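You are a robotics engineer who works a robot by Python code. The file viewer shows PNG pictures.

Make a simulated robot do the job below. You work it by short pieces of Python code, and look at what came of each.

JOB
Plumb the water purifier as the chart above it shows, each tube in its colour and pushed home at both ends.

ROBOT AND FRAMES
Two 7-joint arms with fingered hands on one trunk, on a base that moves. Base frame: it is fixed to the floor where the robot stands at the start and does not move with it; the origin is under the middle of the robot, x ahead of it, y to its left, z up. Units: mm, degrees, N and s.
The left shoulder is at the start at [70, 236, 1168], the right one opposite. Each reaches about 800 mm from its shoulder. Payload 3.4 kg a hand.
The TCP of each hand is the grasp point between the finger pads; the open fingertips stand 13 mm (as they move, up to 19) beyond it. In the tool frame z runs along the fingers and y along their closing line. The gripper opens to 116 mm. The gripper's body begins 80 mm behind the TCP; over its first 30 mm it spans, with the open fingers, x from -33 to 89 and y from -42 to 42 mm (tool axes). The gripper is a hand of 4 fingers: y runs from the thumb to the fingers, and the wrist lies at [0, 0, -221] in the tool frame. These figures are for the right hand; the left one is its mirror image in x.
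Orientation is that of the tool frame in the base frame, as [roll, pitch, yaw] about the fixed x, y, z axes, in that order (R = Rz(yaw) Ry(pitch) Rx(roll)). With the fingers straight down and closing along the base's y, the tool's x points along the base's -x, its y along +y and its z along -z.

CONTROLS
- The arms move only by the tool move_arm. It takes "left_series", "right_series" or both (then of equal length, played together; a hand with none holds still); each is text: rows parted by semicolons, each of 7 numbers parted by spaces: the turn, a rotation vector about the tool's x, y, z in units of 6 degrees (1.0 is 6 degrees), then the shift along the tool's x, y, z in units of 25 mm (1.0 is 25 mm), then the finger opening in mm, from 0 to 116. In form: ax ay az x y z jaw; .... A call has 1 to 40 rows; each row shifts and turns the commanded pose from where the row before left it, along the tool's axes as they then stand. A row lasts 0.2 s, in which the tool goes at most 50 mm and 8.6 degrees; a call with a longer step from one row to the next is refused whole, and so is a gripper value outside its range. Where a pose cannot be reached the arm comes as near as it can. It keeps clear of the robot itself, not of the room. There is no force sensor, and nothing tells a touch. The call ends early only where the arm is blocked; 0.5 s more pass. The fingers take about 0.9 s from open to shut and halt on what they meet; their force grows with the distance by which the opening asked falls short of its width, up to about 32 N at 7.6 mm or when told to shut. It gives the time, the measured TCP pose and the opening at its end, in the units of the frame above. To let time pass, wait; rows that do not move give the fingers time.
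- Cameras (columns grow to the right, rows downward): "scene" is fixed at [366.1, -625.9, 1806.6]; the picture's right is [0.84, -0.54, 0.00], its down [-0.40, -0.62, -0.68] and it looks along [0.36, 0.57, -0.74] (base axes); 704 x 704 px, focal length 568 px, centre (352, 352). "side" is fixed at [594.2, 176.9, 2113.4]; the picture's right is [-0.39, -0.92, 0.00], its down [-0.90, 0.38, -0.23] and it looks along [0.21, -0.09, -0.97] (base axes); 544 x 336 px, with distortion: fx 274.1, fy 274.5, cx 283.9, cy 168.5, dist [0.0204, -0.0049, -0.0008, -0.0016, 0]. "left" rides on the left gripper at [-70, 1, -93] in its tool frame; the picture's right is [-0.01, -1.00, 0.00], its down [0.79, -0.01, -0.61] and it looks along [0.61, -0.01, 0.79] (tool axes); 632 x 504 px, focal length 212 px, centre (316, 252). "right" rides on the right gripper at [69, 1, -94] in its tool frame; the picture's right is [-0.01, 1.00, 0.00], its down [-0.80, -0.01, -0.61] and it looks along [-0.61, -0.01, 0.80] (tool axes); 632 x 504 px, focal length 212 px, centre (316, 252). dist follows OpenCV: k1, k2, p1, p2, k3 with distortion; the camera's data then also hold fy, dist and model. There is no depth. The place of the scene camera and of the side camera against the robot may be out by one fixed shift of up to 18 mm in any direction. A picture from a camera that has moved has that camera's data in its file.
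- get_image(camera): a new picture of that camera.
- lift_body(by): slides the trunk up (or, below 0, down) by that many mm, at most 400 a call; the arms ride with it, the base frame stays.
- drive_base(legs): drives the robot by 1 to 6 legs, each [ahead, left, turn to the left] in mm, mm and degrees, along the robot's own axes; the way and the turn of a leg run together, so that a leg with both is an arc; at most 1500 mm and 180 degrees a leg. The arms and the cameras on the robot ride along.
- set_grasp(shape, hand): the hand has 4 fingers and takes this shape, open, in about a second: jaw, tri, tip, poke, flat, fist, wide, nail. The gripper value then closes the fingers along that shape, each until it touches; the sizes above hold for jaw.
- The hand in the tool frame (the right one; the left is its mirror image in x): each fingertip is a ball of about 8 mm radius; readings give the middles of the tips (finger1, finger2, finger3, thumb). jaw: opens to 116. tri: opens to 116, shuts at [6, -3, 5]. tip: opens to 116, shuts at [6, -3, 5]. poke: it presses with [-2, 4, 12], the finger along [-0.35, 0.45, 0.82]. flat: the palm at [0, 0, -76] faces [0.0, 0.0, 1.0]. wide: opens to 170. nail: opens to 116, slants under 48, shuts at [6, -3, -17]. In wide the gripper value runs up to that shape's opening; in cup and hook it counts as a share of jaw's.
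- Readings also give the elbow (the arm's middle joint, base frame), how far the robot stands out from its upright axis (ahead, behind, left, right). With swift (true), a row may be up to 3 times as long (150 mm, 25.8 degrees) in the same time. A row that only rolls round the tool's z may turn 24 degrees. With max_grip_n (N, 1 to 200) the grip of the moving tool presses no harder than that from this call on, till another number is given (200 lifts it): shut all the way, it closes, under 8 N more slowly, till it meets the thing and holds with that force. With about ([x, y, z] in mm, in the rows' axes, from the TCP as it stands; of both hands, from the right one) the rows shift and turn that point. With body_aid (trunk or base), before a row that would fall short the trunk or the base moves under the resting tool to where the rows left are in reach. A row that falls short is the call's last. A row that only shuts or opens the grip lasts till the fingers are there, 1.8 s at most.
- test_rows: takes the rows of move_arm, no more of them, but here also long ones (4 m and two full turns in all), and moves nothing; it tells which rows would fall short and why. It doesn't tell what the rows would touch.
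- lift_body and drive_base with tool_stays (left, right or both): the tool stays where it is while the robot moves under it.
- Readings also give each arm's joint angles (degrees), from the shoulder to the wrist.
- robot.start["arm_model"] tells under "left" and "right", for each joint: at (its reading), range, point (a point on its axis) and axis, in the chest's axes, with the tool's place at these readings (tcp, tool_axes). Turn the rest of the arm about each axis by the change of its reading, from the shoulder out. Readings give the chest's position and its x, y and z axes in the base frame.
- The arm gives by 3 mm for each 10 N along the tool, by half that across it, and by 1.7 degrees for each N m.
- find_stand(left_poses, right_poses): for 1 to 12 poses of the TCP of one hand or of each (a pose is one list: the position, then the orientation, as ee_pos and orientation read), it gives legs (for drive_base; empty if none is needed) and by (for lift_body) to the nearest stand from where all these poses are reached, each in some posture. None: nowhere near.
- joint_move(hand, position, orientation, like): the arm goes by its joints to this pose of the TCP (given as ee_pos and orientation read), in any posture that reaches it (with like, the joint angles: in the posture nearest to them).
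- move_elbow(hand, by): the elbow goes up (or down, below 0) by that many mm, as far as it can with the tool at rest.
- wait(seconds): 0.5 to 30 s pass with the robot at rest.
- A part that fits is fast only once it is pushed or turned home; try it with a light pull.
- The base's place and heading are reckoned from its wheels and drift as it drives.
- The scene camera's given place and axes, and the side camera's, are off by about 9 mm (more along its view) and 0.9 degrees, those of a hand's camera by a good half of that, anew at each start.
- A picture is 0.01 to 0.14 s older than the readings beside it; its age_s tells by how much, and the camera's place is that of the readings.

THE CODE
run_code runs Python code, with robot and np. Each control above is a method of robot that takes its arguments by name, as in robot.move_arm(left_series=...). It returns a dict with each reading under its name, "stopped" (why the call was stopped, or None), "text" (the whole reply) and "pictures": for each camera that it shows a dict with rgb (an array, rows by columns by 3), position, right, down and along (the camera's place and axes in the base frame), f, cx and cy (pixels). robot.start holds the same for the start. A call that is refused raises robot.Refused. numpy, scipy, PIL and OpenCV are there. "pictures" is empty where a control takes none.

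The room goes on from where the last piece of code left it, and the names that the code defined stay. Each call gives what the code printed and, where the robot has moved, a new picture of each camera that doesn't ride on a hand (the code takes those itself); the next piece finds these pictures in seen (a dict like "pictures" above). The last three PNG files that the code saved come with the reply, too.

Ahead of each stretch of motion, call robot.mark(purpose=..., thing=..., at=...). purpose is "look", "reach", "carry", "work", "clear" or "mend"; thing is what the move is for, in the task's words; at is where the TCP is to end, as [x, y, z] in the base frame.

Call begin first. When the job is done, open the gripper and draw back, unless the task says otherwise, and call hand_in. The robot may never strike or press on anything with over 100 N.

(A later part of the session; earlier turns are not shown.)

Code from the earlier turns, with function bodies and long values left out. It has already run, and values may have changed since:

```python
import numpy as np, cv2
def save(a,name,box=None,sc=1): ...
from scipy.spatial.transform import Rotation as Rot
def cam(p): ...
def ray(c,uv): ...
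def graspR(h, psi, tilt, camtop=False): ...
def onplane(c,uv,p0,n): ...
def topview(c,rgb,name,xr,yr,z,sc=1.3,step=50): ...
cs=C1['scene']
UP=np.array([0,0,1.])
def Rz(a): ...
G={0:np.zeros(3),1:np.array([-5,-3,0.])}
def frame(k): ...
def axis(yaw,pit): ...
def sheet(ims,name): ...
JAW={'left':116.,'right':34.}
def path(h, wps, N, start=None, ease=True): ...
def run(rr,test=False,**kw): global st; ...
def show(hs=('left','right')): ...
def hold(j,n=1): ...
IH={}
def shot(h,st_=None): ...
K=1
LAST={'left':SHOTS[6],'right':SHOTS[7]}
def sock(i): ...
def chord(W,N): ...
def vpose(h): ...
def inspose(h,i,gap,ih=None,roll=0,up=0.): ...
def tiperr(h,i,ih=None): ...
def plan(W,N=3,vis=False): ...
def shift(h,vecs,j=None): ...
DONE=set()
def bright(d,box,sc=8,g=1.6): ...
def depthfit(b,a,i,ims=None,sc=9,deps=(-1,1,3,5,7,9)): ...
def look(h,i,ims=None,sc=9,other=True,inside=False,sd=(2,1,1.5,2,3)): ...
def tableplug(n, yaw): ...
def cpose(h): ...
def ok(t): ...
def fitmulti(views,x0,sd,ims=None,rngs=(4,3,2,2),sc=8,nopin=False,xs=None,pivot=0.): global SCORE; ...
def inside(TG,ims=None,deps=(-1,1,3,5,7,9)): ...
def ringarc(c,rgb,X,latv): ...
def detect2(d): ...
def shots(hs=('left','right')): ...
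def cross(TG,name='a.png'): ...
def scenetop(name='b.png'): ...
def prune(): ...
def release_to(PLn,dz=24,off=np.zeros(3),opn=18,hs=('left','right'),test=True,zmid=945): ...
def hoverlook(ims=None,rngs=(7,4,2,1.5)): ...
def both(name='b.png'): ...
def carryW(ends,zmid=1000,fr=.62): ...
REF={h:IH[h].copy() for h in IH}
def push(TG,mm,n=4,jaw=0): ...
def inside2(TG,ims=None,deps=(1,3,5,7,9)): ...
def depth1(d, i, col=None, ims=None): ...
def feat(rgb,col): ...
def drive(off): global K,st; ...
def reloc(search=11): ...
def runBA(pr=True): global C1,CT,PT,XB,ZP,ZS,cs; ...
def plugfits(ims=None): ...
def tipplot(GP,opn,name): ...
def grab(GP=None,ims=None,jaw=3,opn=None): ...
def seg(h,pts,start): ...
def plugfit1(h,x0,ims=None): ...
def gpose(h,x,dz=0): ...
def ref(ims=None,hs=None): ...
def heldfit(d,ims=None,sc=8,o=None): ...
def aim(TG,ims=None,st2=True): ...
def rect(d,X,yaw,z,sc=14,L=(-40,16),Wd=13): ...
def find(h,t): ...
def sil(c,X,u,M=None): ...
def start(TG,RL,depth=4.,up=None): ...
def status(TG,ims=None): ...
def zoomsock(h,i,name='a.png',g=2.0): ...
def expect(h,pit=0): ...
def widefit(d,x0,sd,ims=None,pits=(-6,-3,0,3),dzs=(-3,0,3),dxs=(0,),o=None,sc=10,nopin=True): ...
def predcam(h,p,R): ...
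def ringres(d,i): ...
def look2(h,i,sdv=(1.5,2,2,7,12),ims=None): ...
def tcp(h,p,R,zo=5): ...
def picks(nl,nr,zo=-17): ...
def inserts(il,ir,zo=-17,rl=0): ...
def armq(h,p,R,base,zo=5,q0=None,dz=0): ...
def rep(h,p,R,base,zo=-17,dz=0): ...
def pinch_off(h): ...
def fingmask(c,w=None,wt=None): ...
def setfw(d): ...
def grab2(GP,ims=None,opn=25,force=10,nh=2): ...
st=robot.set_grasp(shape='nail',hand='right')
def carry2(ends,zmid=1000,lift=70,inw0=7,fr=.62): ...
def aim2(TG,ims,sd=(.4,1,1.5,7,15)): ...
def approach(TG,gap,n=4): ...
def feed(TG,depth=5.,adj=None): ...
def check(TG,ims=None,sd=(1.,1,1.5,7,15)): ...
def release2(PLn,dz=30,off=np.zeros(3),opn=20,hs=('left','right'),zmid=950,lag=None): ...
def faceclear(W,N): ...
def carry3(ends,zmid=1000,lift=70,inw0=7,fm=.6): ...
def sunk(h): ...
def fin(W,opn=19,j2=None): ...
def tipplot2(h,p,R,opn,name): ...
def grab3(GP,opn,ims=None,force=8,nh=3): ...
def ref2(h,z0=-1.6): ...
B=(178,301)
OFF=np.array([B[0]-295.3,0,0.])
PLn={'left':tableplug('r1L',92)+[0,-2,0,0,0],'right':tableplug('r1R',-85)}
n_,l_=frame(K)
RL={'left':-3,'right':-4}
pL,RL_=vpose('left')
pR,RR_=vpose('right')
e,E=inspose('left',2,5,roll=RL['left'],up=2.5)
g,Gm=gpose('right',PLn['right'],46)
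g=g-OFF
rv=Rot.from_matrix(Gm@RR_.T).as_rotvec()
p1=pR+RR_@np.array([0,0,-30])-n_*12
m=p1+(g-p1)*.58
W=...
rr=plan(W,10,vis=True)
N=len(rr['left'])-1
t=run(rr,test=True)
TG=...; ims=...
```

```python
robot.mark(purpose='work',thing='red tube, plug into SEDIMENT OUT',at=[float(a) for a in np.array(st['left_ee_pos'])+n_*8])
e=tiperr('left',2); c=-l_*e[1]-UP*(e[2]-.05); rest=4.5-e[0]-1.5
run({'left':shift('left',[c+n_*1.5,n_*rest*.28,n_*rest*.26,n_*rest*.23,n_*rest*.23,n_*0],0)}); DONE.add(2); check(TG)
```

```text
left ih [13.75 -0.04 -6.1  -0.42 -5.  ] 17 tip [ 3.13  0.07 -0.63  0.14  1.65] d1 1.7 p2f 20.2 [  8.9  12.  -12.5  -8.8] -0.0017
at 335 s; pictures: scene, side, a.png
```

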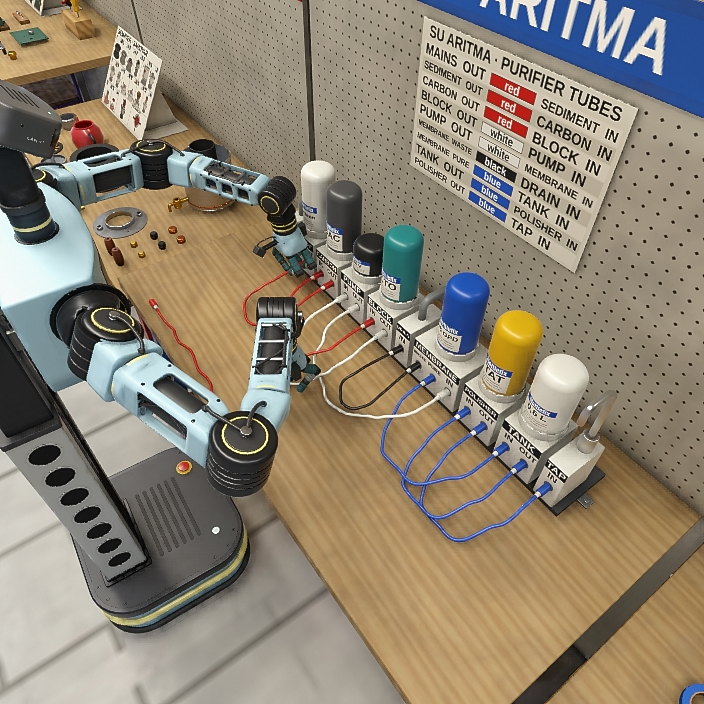

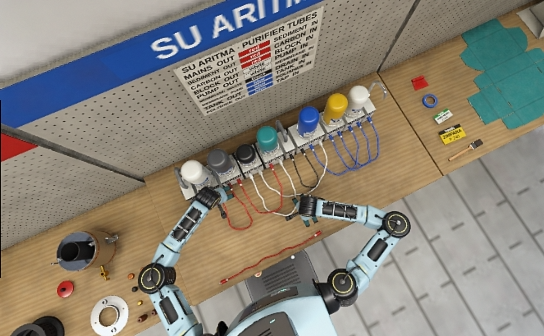

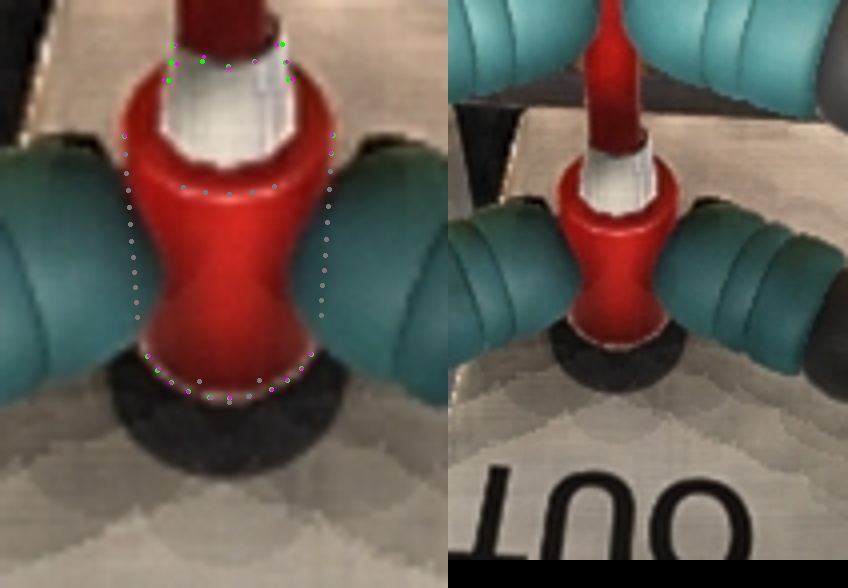

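```python
robot.mark(purpose='work',thing='red tube, plug into SEDIMENT OUT',at=[float(a) for a in np.array(st['left_ee_pos'])+n_*7])
run({'left':shift('left',[n_*1.7,n_*2.2,n_*2.2,n_*2.2,n_*2.2,n_*0],0)},max_grip_n=10); check(TG)
```

```text
left ih [12.72 -0.38 -7.21 -0.45 -4.77] 17 tip [10.68 -0.29 -0.78  0.14  2.19] d1 8.8 p2f 11.8 [  8.4  12.  -12.5  -8.3] -0.0003
at 337 s; pictures: scene, side, a.png
```

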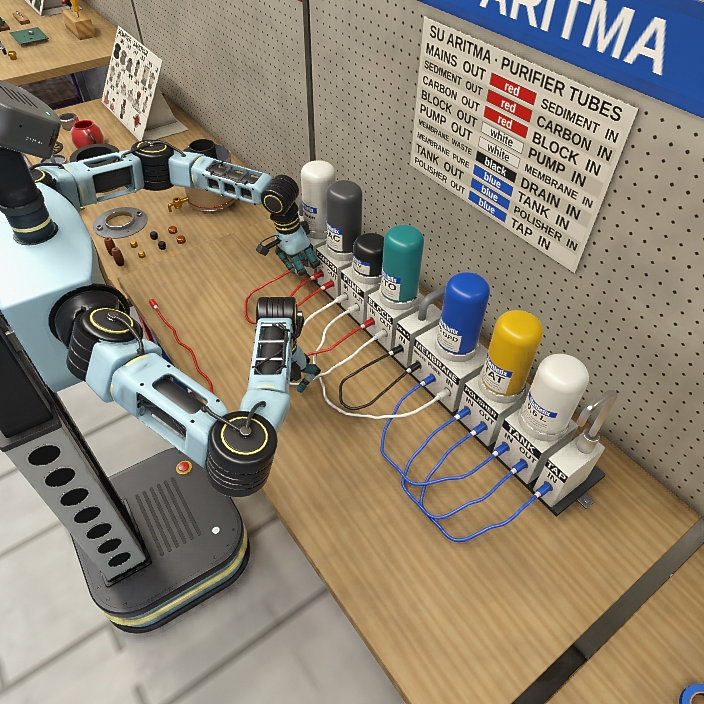

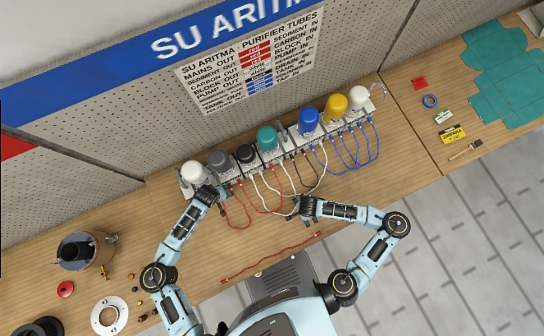

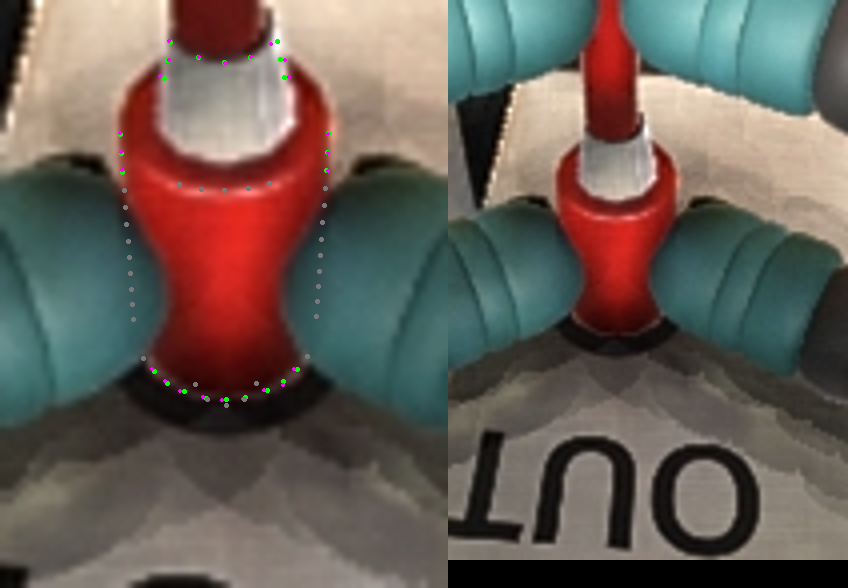

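```python
robot.mark(purpose='work',thing='red tube, light pull at SEDIMENT OUT',at=[float(a) for a in np.array(st['left_ee_pos'])-n_*2])
push(TG,-7.8,n=3,jaw=0); check(TG); sc_=scenetop('b.png')
PL=PLn; pL,RL_=vpose('left')
g,Gm=gpose('left',PL['left'],46); g=g-OFF; rv=Rot.from_matrix(Gm@RL_.T).as_rotvec(); JAW['left']=19
p1=pL+RL_@np.array([0,0,-30])-n_*12; m=p1+(g-p1)*.56; m[2]=935
W={'left':[(.16,p1,RL_,19),(.6,m,Rot.from_rotvec(rv*.55).as_matrix()@RL_,25),(1,g,Gm,25)]}
rr=plan(W,10,vis=True); rr['left']=np.r_[hold(19),rr['left']]; rr['left'][:,6]=np.where(rr['left'][:,6]>21,25,19); N=len(rr['left'])-1
print(N,faceclear(W,N)); t=run(rr,test=True)
```

```text
left ih [13.82 -0.4  -6.2  -1.01 -3.8 ] 15 tip [ 9.16  0.32  0.28 -0.3   3.06] d1 8.7 p2f 14.3 [  8.4  12.  -11.3  -8.3] -0.003
24 {'left': [4, 5, 7, 10, 13, 18, 24, 30, 37, 44, 52, 61, 70, 80, 90, 100, 109, 119, 129, 138, 147, 155, 161, 167, 171]}
test: every row is in reach
left fingertips at the last pose, as now bent (base frame): [[632.0, 451.0, 890.0], [633.0, 489.0, 892.0], [609.0, 488.0, 891.0], [615.0, 450.0, 890.0]]
at 338 s; pictures: scene, side, a.png, b.png
```

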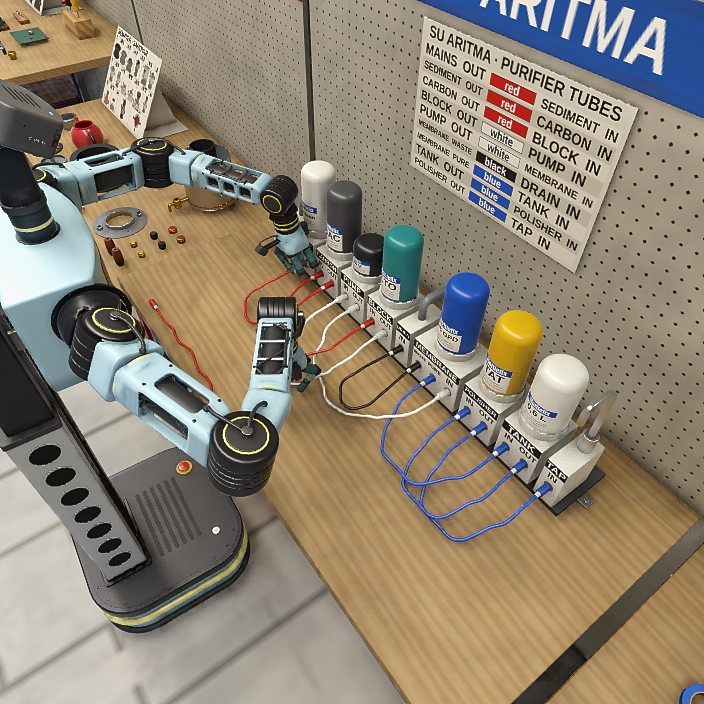

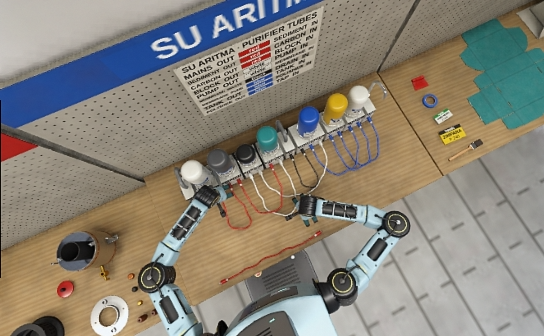

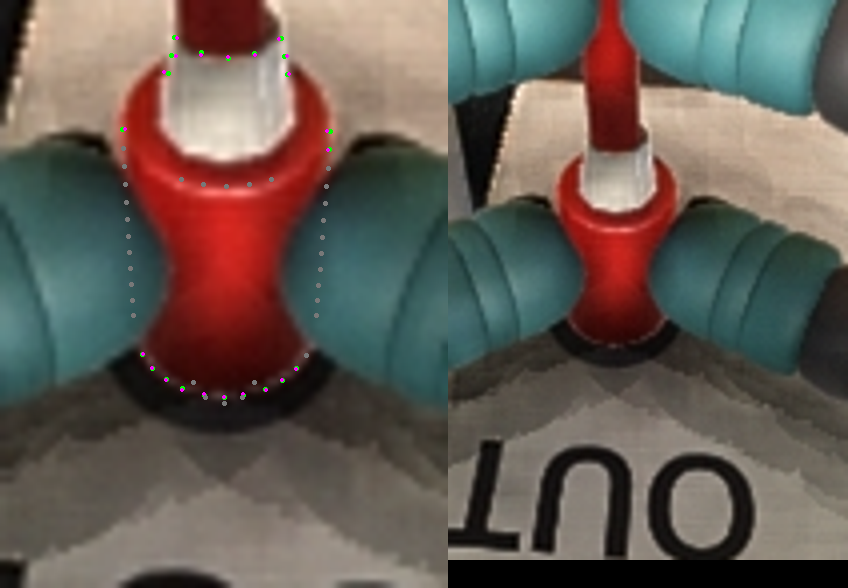

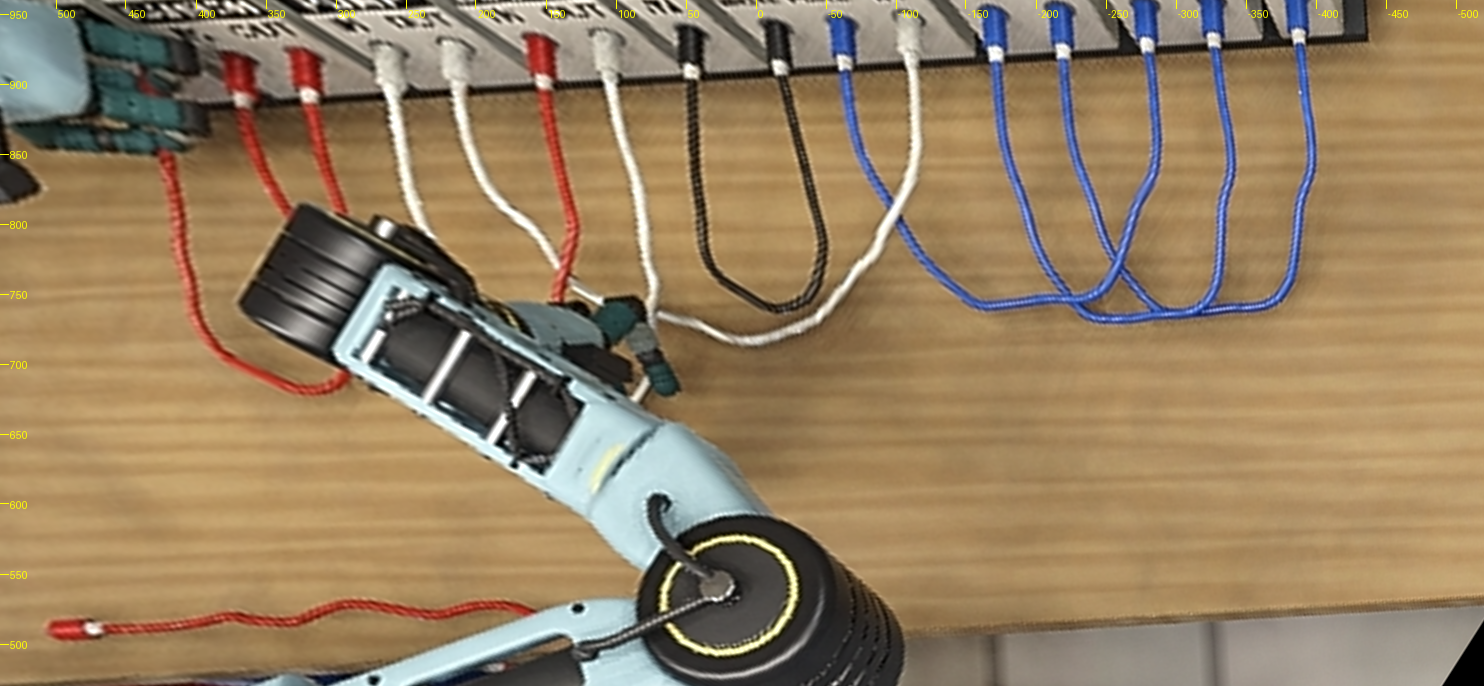

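```python
robot.mark(purpose='reach',thing='red tube for MAINS OUT to SEDIMENT IN',at=[float(a) for a in g+OFF-Gm@pinch_off('left')])
run(rr); drive(OFF); prune(); shots(); ims=[]; plugfits(ims); sheet(ims,'a.png'); both(); show()
```

```text
[176.3, 300.7, 1.0] None
left [504.36 501.54 848.01  93.31  -0.  ] [-0.47 -3.5   0.    0.73 -0.  ] score 36 []
right [536.63  23.32 848.01 -80.25  -0.  ] [ 1.48 -0.19  0.01  4.17 -0.  ] score 36 []
left pinch [504.15 490.1  890.39] head/tilt [93.   0.6] roll -0.06 w 25.7 q [ 74  57 -88 134  75 -88  79]
right pinch [534.27  38.66 890.26] head/tilt [-84.23   0.47] roll -0.03 w 25.1 q [ 62  73 -75 132  76 -87  54]
at 345 s; pictures: scene, side, a.png, b.png
```

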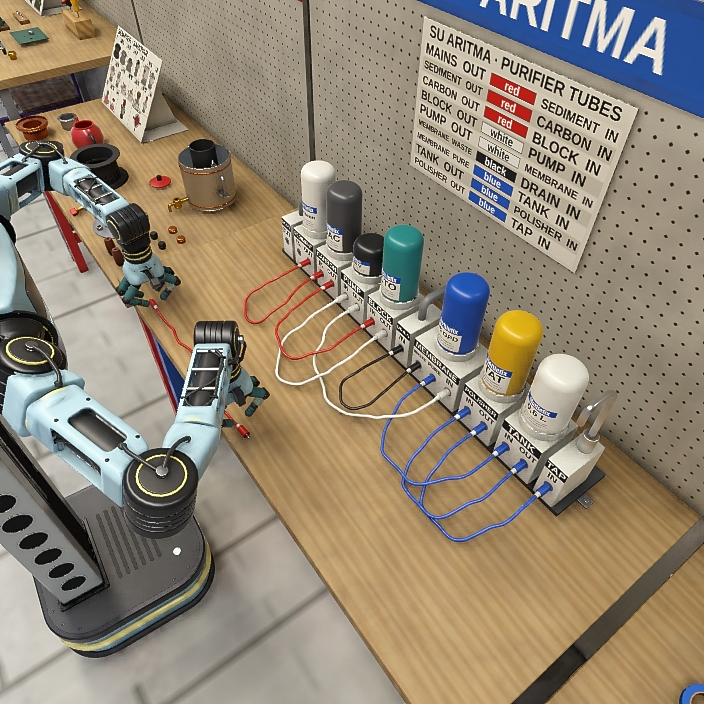

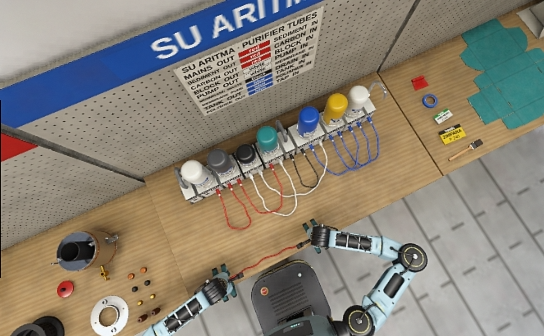

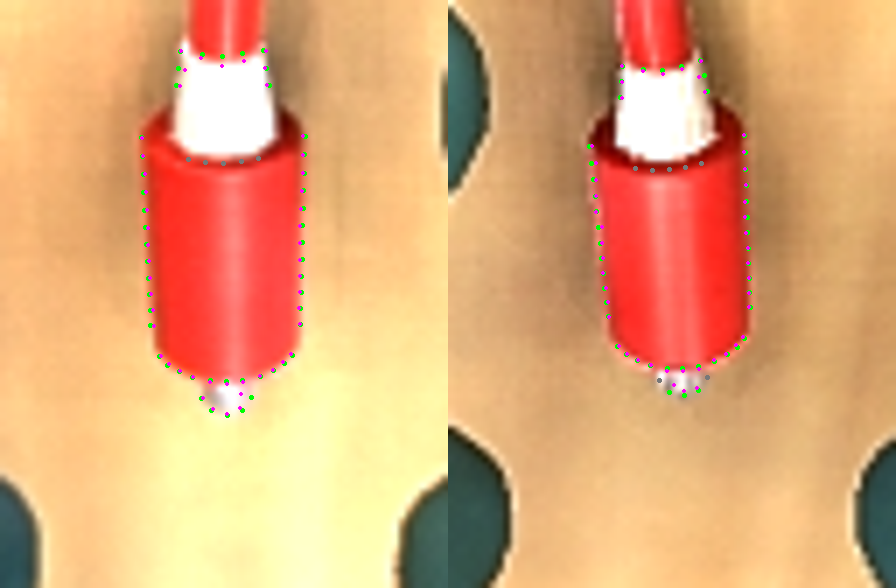

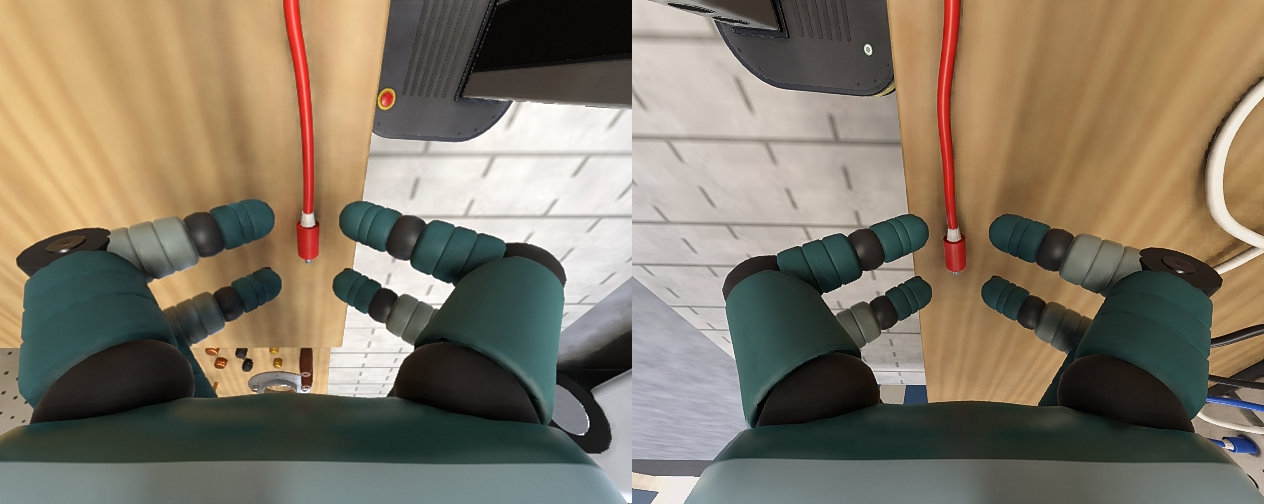

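```python
GP={h:gpose(h,PL[h],.8) for h in PL}
robot.mark(purpose='reach',thing='red tube, both plugs',at=[float(a) for a in GP['left'][0]-GP['left'][1]@pinch_off('left')])
def grab3(GP,opn,ims=None,force=8,nh=3,N=7):
    W={h:[(.62,GP[h][0]+UP*13,GP[h][1],opn[h]),(1,*GP[h],opn[h])] for h in GP}
    rr=plan(W,N,vis=True); rr={h:np.r_[rr[h],hold(opn[h]),hold(0,nh)] for h in rr}
    run(rr,max_grip_n=force); shot('left'); ref(ims,list(GP))
    if ims is not None: ims+=[bright(LAST[h],(240,190,390,330),3,1.3) for h in GP]
ims=[]; grab3(GP,{'left':25,'right':25},ims); sheet(ims,'a.png'); show()
for h in ('left','right'): ref2(h)
for b in ((345,301,0),(360,301,0),(330,301,8),(320,301,12)):
    print(b,[rep(h,p_,graspR(h,4,6),b) for h,p_ in (('left',sock(0)-n_*14),('right',sock(1)-n_*14),('left',sock(1)-n_*50+l_*172))])
```

```text
left ih [16.2   0.62 -2.06  2.1  -0.65] score 22 pinch [505.75 486.03 849.75] tips [ 10.1  14.6 -13.4  -8. ] [-17.7 -18.3 -17.9 -18.1]
right ih [16.1  -0.47 -2.95 -2.26 -0.7 ] score 21 pinch [533.86  38.49 850.59] tips [ 10.3  14.6 -14.9  -8.6] [-17.3 -17.3 -18.  -16.1]
left pinch [505.75 486.03 849.75] head/tilt [93.36  0.29] roll 0.10 w 5.8 q [ 69  55 -92 130  68 -84  79]
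right pinch [533.86  38.49 850.59] head/tilt [-80.15   0.36] roll 0.22 w 4.8 q [ 57  71 -78 129  69 -82  49]
left [15.89  0.63 -1.85  2.1  -0.85]
right [14.68 -0.53 -2.02 -2.31 -1.42]
(345, 301, 0) ['[91, 44, -103, 101, 83, -75, -27]', '[77, -12, -85, 54, 70, -86, -28]', '[92, 67, -105, 113, 81, -74, -39]']
(360, 301, 0) ['[91, 46, -103, 105, 82, -75, -25]', '[77, -10, -86, 60, 70, -87, -24]', '[92, 70, -106, 117, 80, -74, -37]']
(330, 301, 8) ['[89, 28, -101, 86, 85, -75, -35]', '[77, 1, -84, 64, 71, -87, -23]', '[91, 51, -103, 101, 84, -74, -43]']
(320, 301, 12) ['[88, 20, -100, 77, 86, -75, -39]', '[77, 7, -84, 68, 71, -87, -22]', '[90, 42, -102, 93, 85, -74, -46]']
at 349 s; pictures: scene, side, a.png
```

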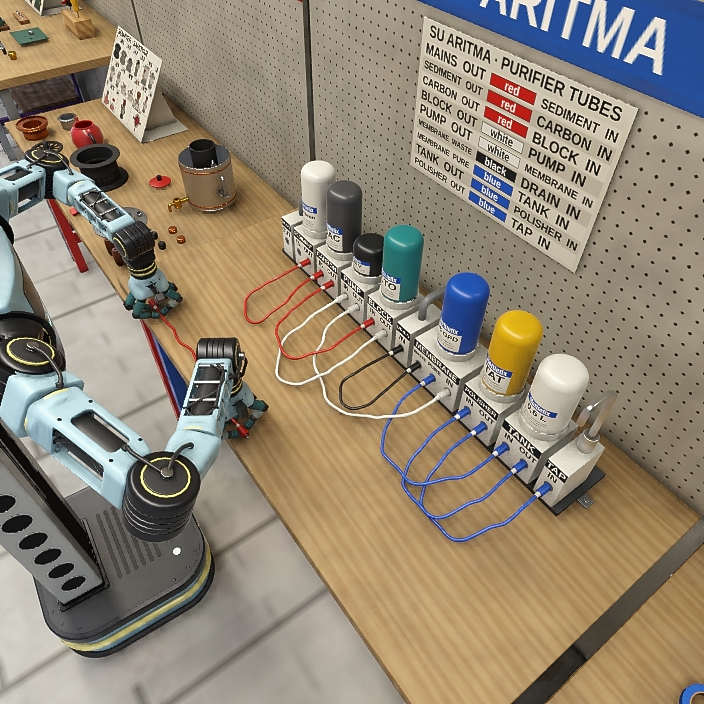

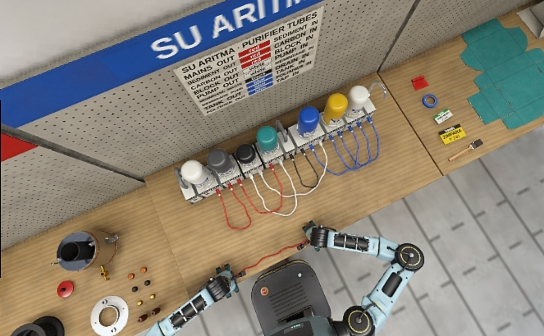

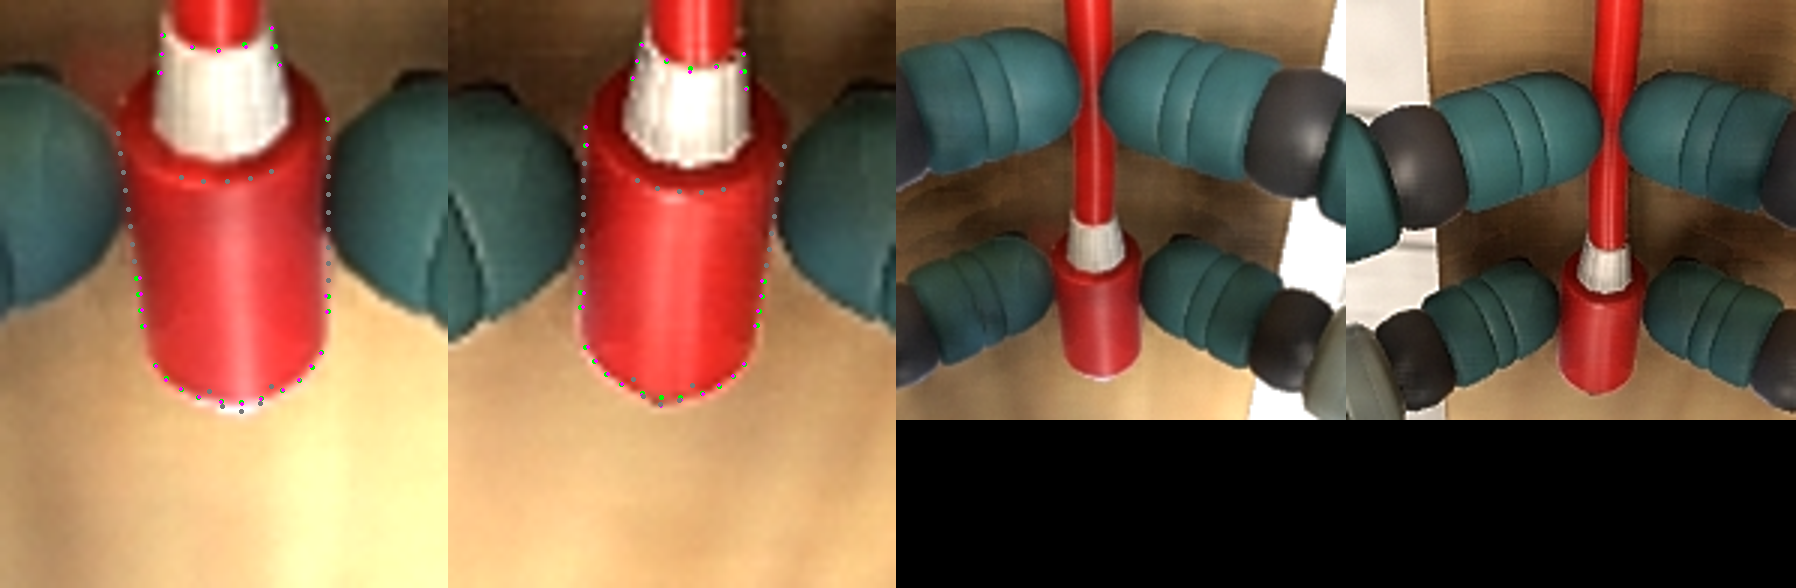

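```python
sc_=robot.get_image(camera='scene')['pictures']['scene']['rgb']; topview(cs,sc_,'a.png',(420,1050),(300,1150),841,1.3)
print(onplane(cs,np.array([207,200.]),np.array([0,0,841.]),UP))
sd_=robot.get_image(camera='side')['pictures']['side']; c1=cam(sd_)
def tri(c1,u1,c2,u2):
    a=ray(c1,np.array(u1,float));b=ray(c2,np.array(u2,float)); t=np.linalg.lstsq(np.c_[a,-b],c2['p']-c1['p'],rcond=None)[0]; return c1['p']+a*t[0],c2['p']+b*t[1]
print(tri(cs,(202,146),c1,(68,255))); save(sd_['rgb'],'b.png',(30,200,200,336),6); save(sc_,'c.png',(140,110,300,260),6)
```

```text
[802.33 846.89 841.  ]
(array([ 875.45, 1027.61,  911.48]), array([ 868.39, 1029.8 ,  911.42]))
at 349 s; pictures: a.png, b.png, c.png
```

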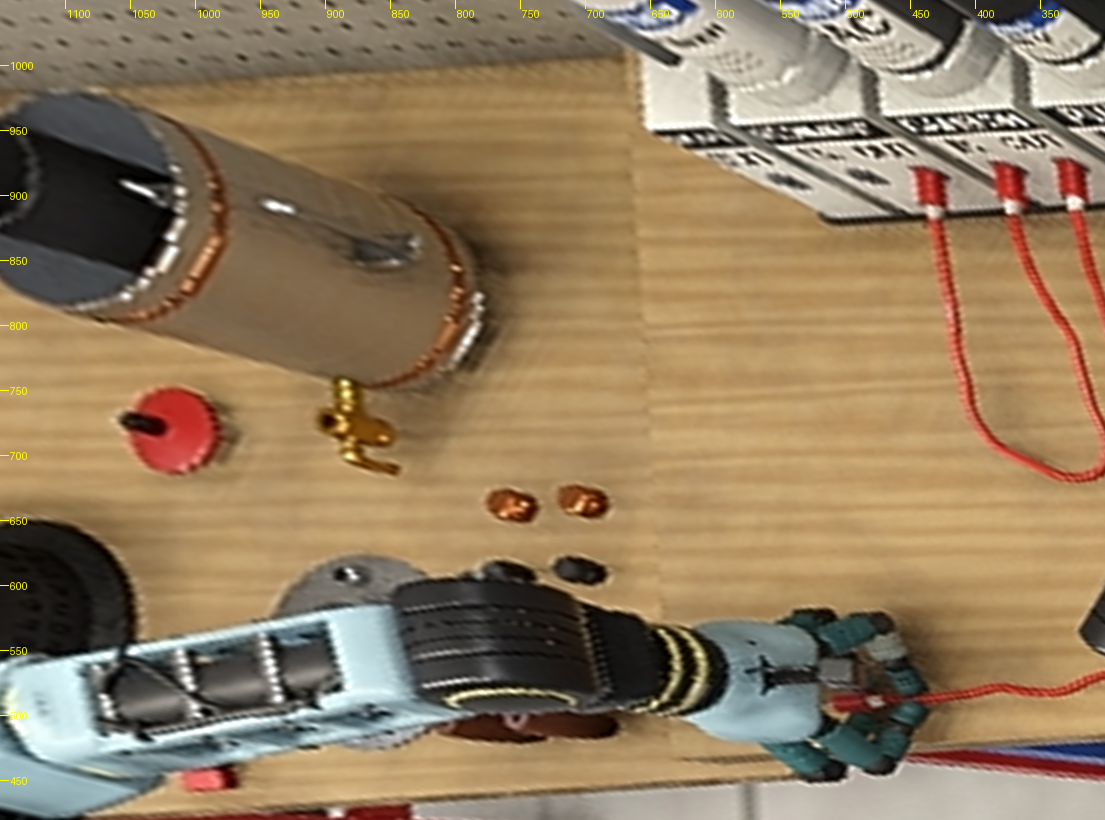

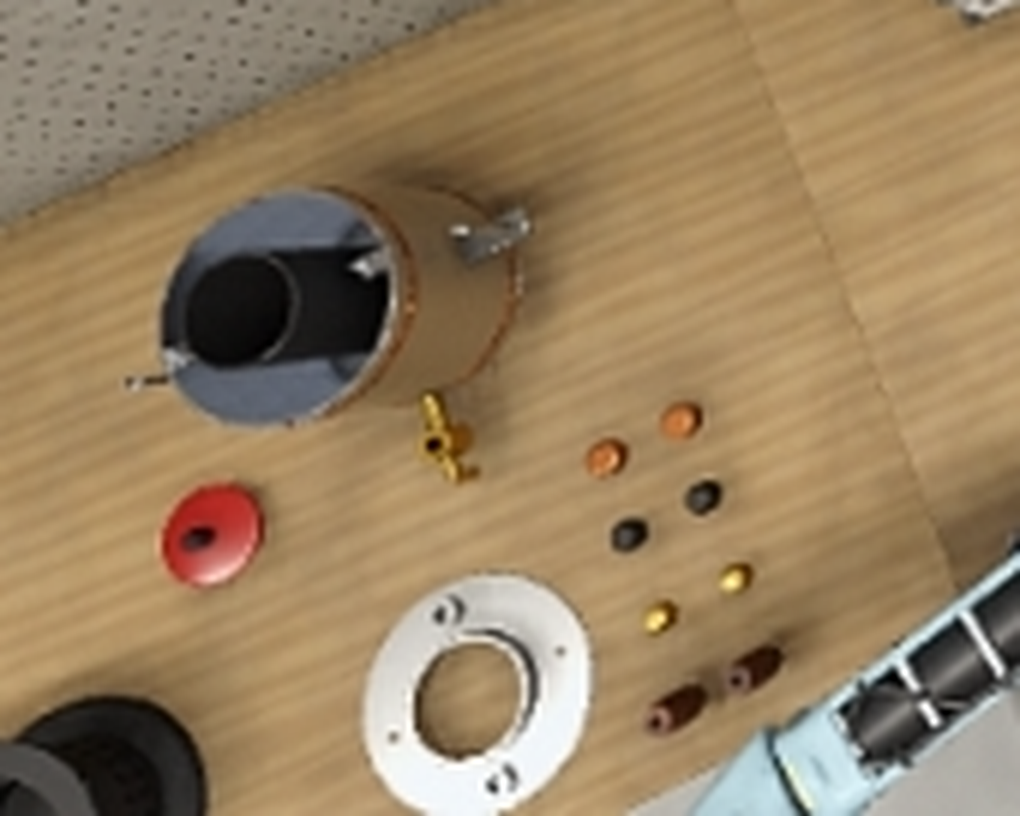

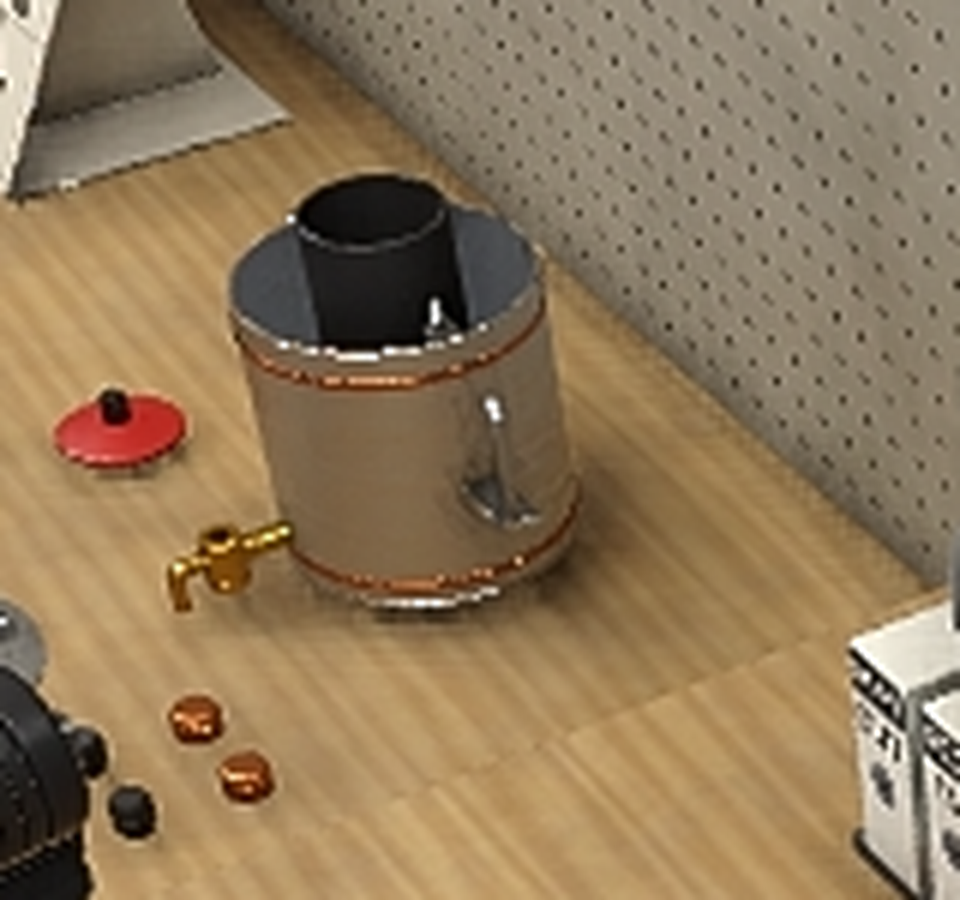

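```python
REF['right'][[0,2]]+=[.15,-.1]
W={}
for h,s in (('left',-1),('right',1)):
    p,R=vpose(h); W[h]=[(.45,p+[6,s*3,42],R,0),(1,p+[30,s*(14 if h=='left' else 22),104],Rz(s*9)@R,0)]
rr=plan(W,11,vis=True); print(len(rr['left']),chord(W,len(rr['left'])),np.round(rr['right'][:5,3:6]*25,1)); t=run(rr,test=True)
if ok(t):
    robot.mark(purpose='carry',thing='red tube to SEDIMENT IN and MAINS OUT',at=[float(a) for a in sock(1)-n_*57])
    run(rr); drive(np.array([180,0,0.])); prune(); print(reloc(13)); runBA(False); ims=[]; aim2({'left':0,'right':1},ims); sheet(ims,'a.png'); both(); show(); print(G[K])
```

```text
11 [373. 373. 372. 371. 369. 367. 363. 358. 352. 346. 342. 338.] [[  0.    0.1  -4. ]
 [  0.1   0.5  -6.4]
 [  0.3   1.2  -8.6]
 [  0.5   2.  -10.3]
 [  0.7   2.5 -11.6]]
test: every row is in reach
left fingertips at the last pose, as now bent (base frame): [[541.0, 432.0, 951.0], [550.0, 470.0, 951.0], [521.0, 472.0, 951.0], [523.0, 435.0, 951.0]]
right fingertips at the last pose, as now bent (base frame): [[562.0, 100.0, 948.0], [579.0, 66.0, 949.0], [550.0, 56.0, 949.0], [545.0, 95.0, 948.0]]
[351.9, 297.7, 1.4] None
left 1 [ 32.86 182.66] d [ 2.41 -0.6 ] r 10.04 n 44 rms 0.07 sc 0.97
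1
left ih [15.94  0.41 -2.25  1.58 -1.97] [0.38 0.1  0.27 0.36 0.79] 20 tip [-152.28   25.7    47.97   82.1    -1.9 ] ['s1'] [  8.3  12.5 -13.2  -8. ] [-17.8 -18.3 -18.4 -18.1]
right ih [14.82 -0.61 -2.89 -2.64 -2.56] [0.39 0.12 0.27 0.42 0.77] 17 tip [-149.9  -376.5    45.76  -77.78   -2.61] [] [ 10.3  12.1 -13.9  -8.6] [-17.3 -17.5 -17.9 -16.1]
left pinch [715.35 471.94 950.73] head/tilt [84.79  0.56] roll -0.18 w 4.8 q [ 81  51 -82 128  85 -94  70]
right pinch [745.13  61.92 949.32] head/tilt [-71.36   0.44] roll -0.19 w 3.6 q [ 68  65 -68 128  83 -97  43]
[-0.17 10.9   0.6 ]
at 353 s; pictures: scene, side, a.png, b.png
```

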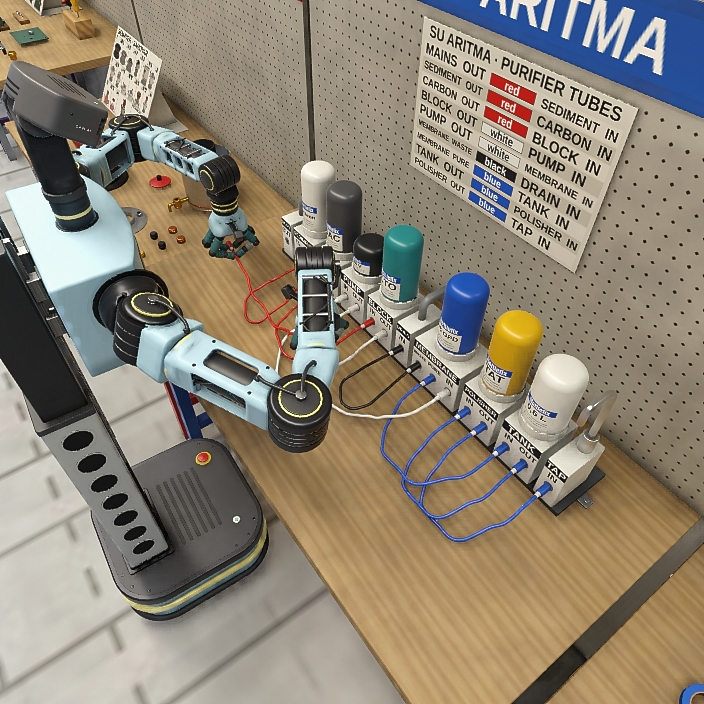

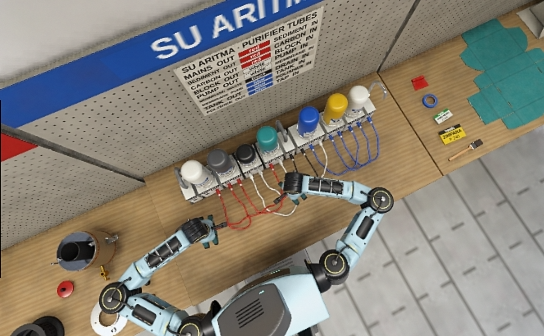

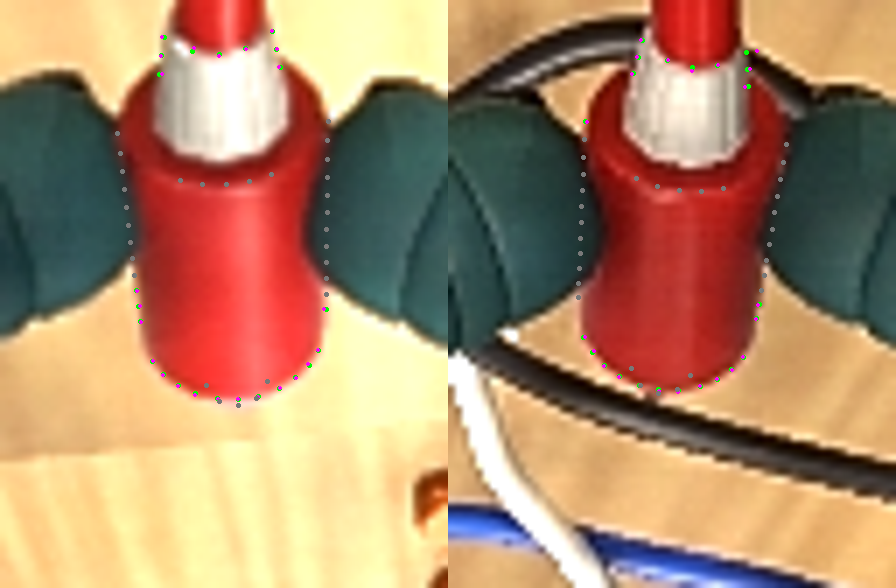

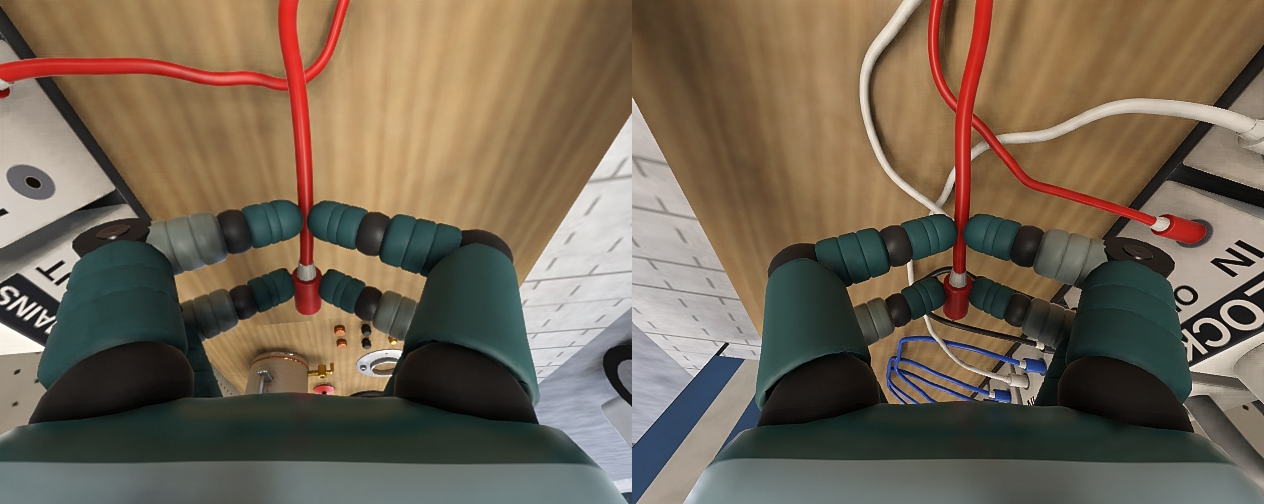

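```python
n_,l_=frame(K); RL={'left':-3,'right':-4}; UPS={'left':2.5,'right':2.5}
ih=IH['right'].copy(); ih[2]-=1.2; ih[4]=-4.5
e,E=inspose('right',1,12,ih=ih,roll=-4,up=2.5); e=e+UP*3
ends={'right':(e,E),'left':(np.array([812,e[1]+170,918.]),Rot.from_rotvec(n_*np.radians(-7)).as_matrix()@graspR('left',4,4))}
W={}
for h,(e_,E_) in ends.items():
    p,R=vpose(h); rv=Rot.from_matrix(E_@R.T).as_rotvec(); Rf=lambda f:Rot.from_rotvec(rv*f).as_matrix()@R
    m=p+(e_-p)*.55; m[2]=988
    W[h]=[(.45,m,Rf(.55),0),(.8,e_-n_*15+UP*42+(p-e_)*[0,.03,0],Rf(.95),0),(1,e_,E_,0)]
rr=plan(W,12,vis=True); N=len(rr['left']); print(N,chord(W,N)); print(faceclear(W,N))
t=run(rr,test=True)
if ok(t):
    robot.mark(purpose='carry',thing='red tube to SEDIMENT IN and MAINS OUT',at=[float(a) for a in e-E@pinch_off('right')])
    run(rr); prune(); print(reloc(9)); runBA(False); shots(); ims=[]; aim2({'left':0,'right':1},ims); ims+=[bright(LAST[h],(250,200,380,370),3,1.3) for h in ('left','right')]; sheet(ims,'a.png'); both(); show(); print(G[K])
```

```text
18 [337. 330. 321. 310. 297. 283. 269. 255. 241. 226. 210. 195. 183. 177. 176. 175. 175. 175. 175.]
{'right': [78, 74, 69, 64, 58, 52, 47, 43, 40, 39, 39, 41, 42, 41, 39, 33, 29, 25, 24], 'left': [78, 75, 70, 65, 59, 54, 50, 47, 45, 44, 46, 48, 50, 50, 47, 44, 41, 39, 37]}
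test: every row is in reach
left fingertips at the last pose, as now bent (base frame): [[773.0, 580.0, 917.0], [811.0, 579.0, 920.0], [809.0, 605.0, 917.0], [773.0, 597.0, 915.0]]
right fingertips at the last pose, as now bent (base frame): [[800.0, 428.0, 899.0], [836.0, 436.0, 905.0], [839.0, 410.0, 907.0], [802.0, 410.0, 900.0]]
0
left ih [15.88  0.16 -3.15  1.4  -3.58] [0.39 0.12 0.28 0.4  0.78] 17 tip [-26.56 115.06  16.43   1.39  -0.09] [] [  8.4  12.5 -13.2  -8. ] [-16.9 -18.3 -18.4 -18.1]
right ih [14.81 -0.54 -3.88 -2.56 -4.5 ] [0.39 0.15 0.28 0.49 0.78] 15 tip [-12.17   0.1    4.58   0.15   2.51] ['s1', 's5'] [ 10.3  12.1 -13.9  -8.6] [-17.3 -17.5 -17.9 -16.1]
left pinch [810.04 593.46 918.77] head/tilt [4.69 4.13] roll 6.99 w 4.6 q [ 73  71 -80 114  85 -79 -45]
right pinch [837.58 423.77 906.1 ] head/tilt [7.3  7.27] roll -4.15 w 3.4 q [ 81  -9 -90  66  72 -89 -20]
[ 0.18 11.54  0.73]
at 358 s; pictures: scene, side, a.png, b.png
```

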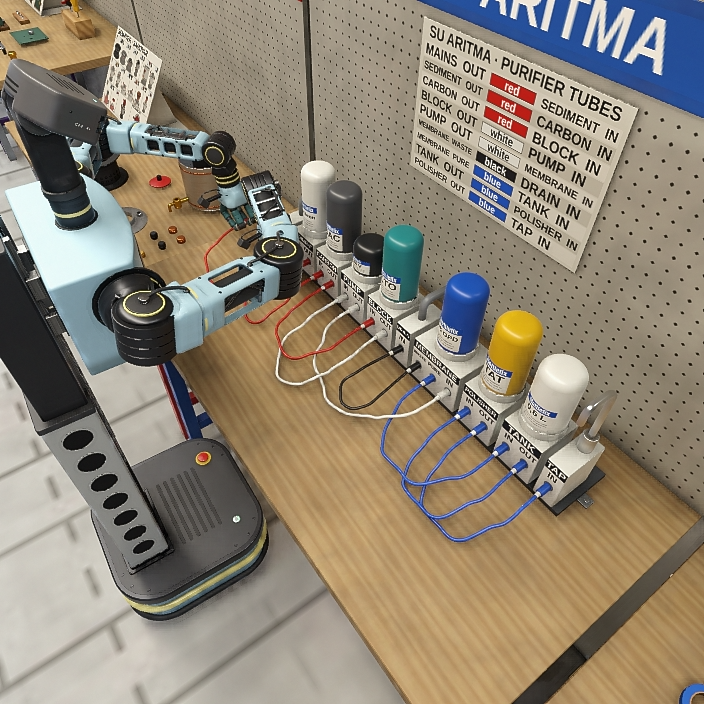

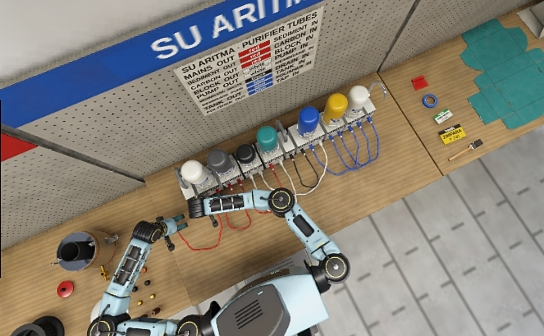

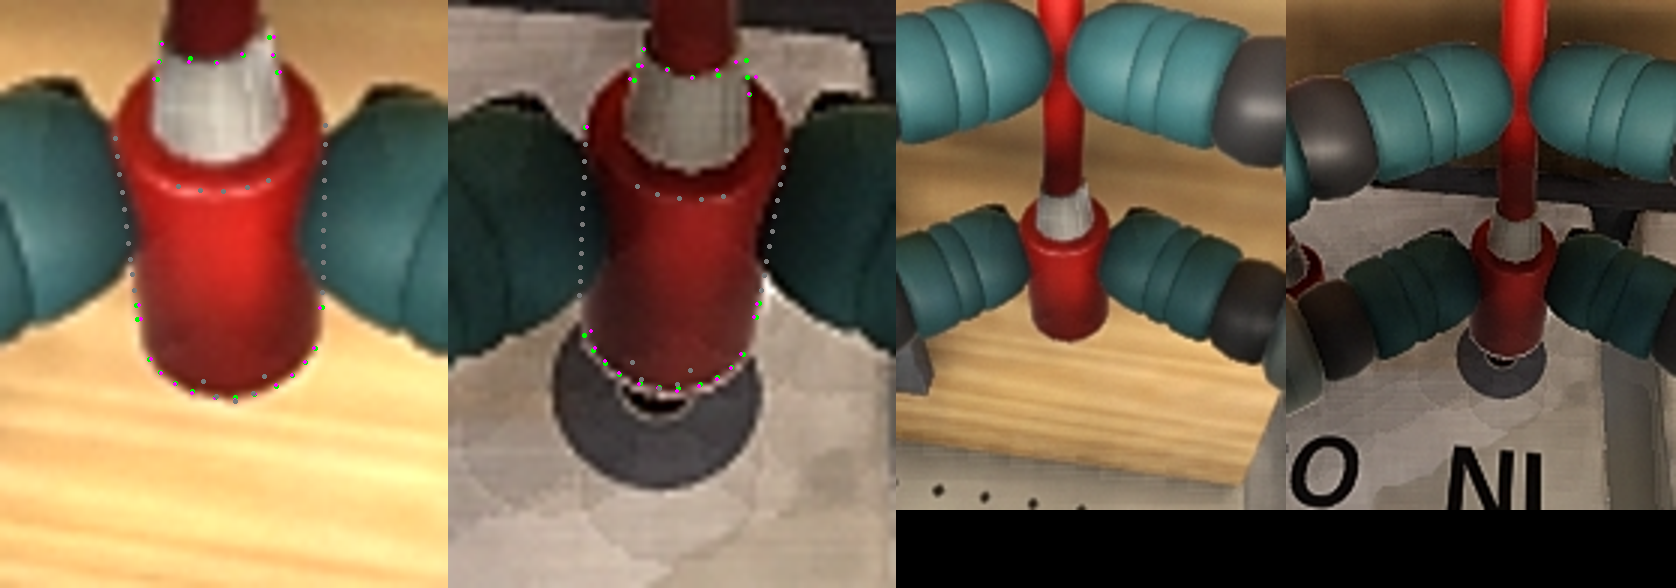

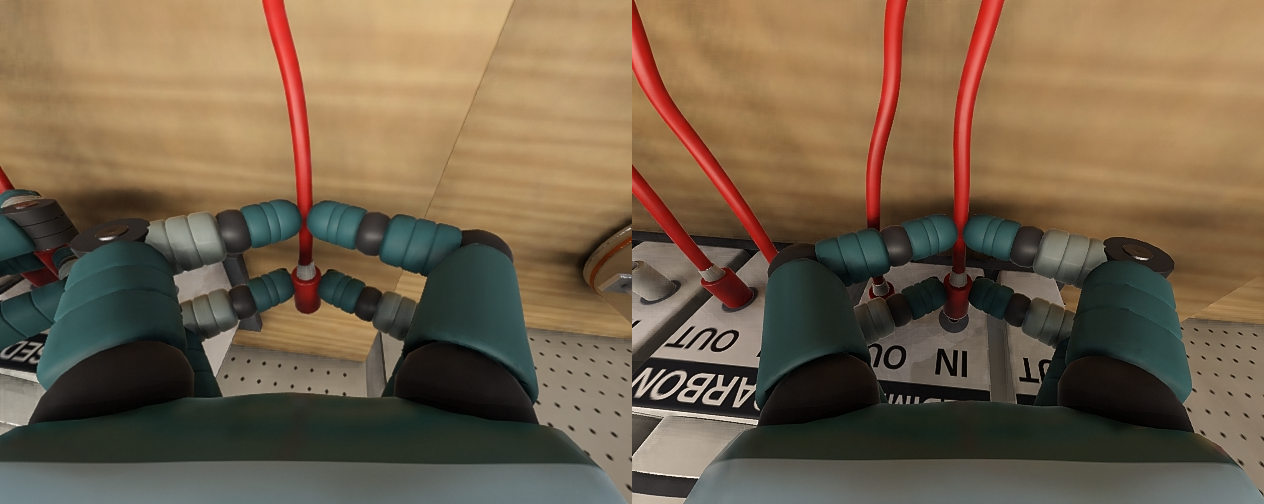

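```python
TG={'right':1}; ih=IH['right'].copy(); tipx=ih[:3]+axis(ih[3],ih[4])*9; ih[3]=-1.2; ih[:3]=tipx-axis(ih[3],ih[4])*9
e,E=inspose('right',1,3,ih=ih,roll=-4,up=2.5)
robot.mark(purpose='work',thing='red tube, plug into SEDIMENT IN',at=[float(a) for a in e-E@pinch_off('right')])
run(plan({'right':[(1,e,E,0)]},4,vis=True)); shots(); ims=[]; aim2(TG,ims); ims+=[bright(LAST[h],(250,200,380,370),3,1.3) for h in TG]; sheet(ims,'a.png'); show(['right'])
```

```text
right ih [14.78 -0.84 -3.9  -3.1  -4.49] [0.39 0.16 0.29 0.48 0.71] 14 tip [-3.17 -0.75 -0.16 -1.44  2.82] ['s1', 's5'] [ 10.3  12.1 -13.9  -8.6] [-17.3 -17.5 -17.9 -16.1]
right pinch [847.11 424.18 901.68] head/tilt [6.26 7.58] roll -4.51 w 3.4 q [ 80 -10 -90  62  72 -88 -21]
at 360 s; pictures: scene, side, a.png
```

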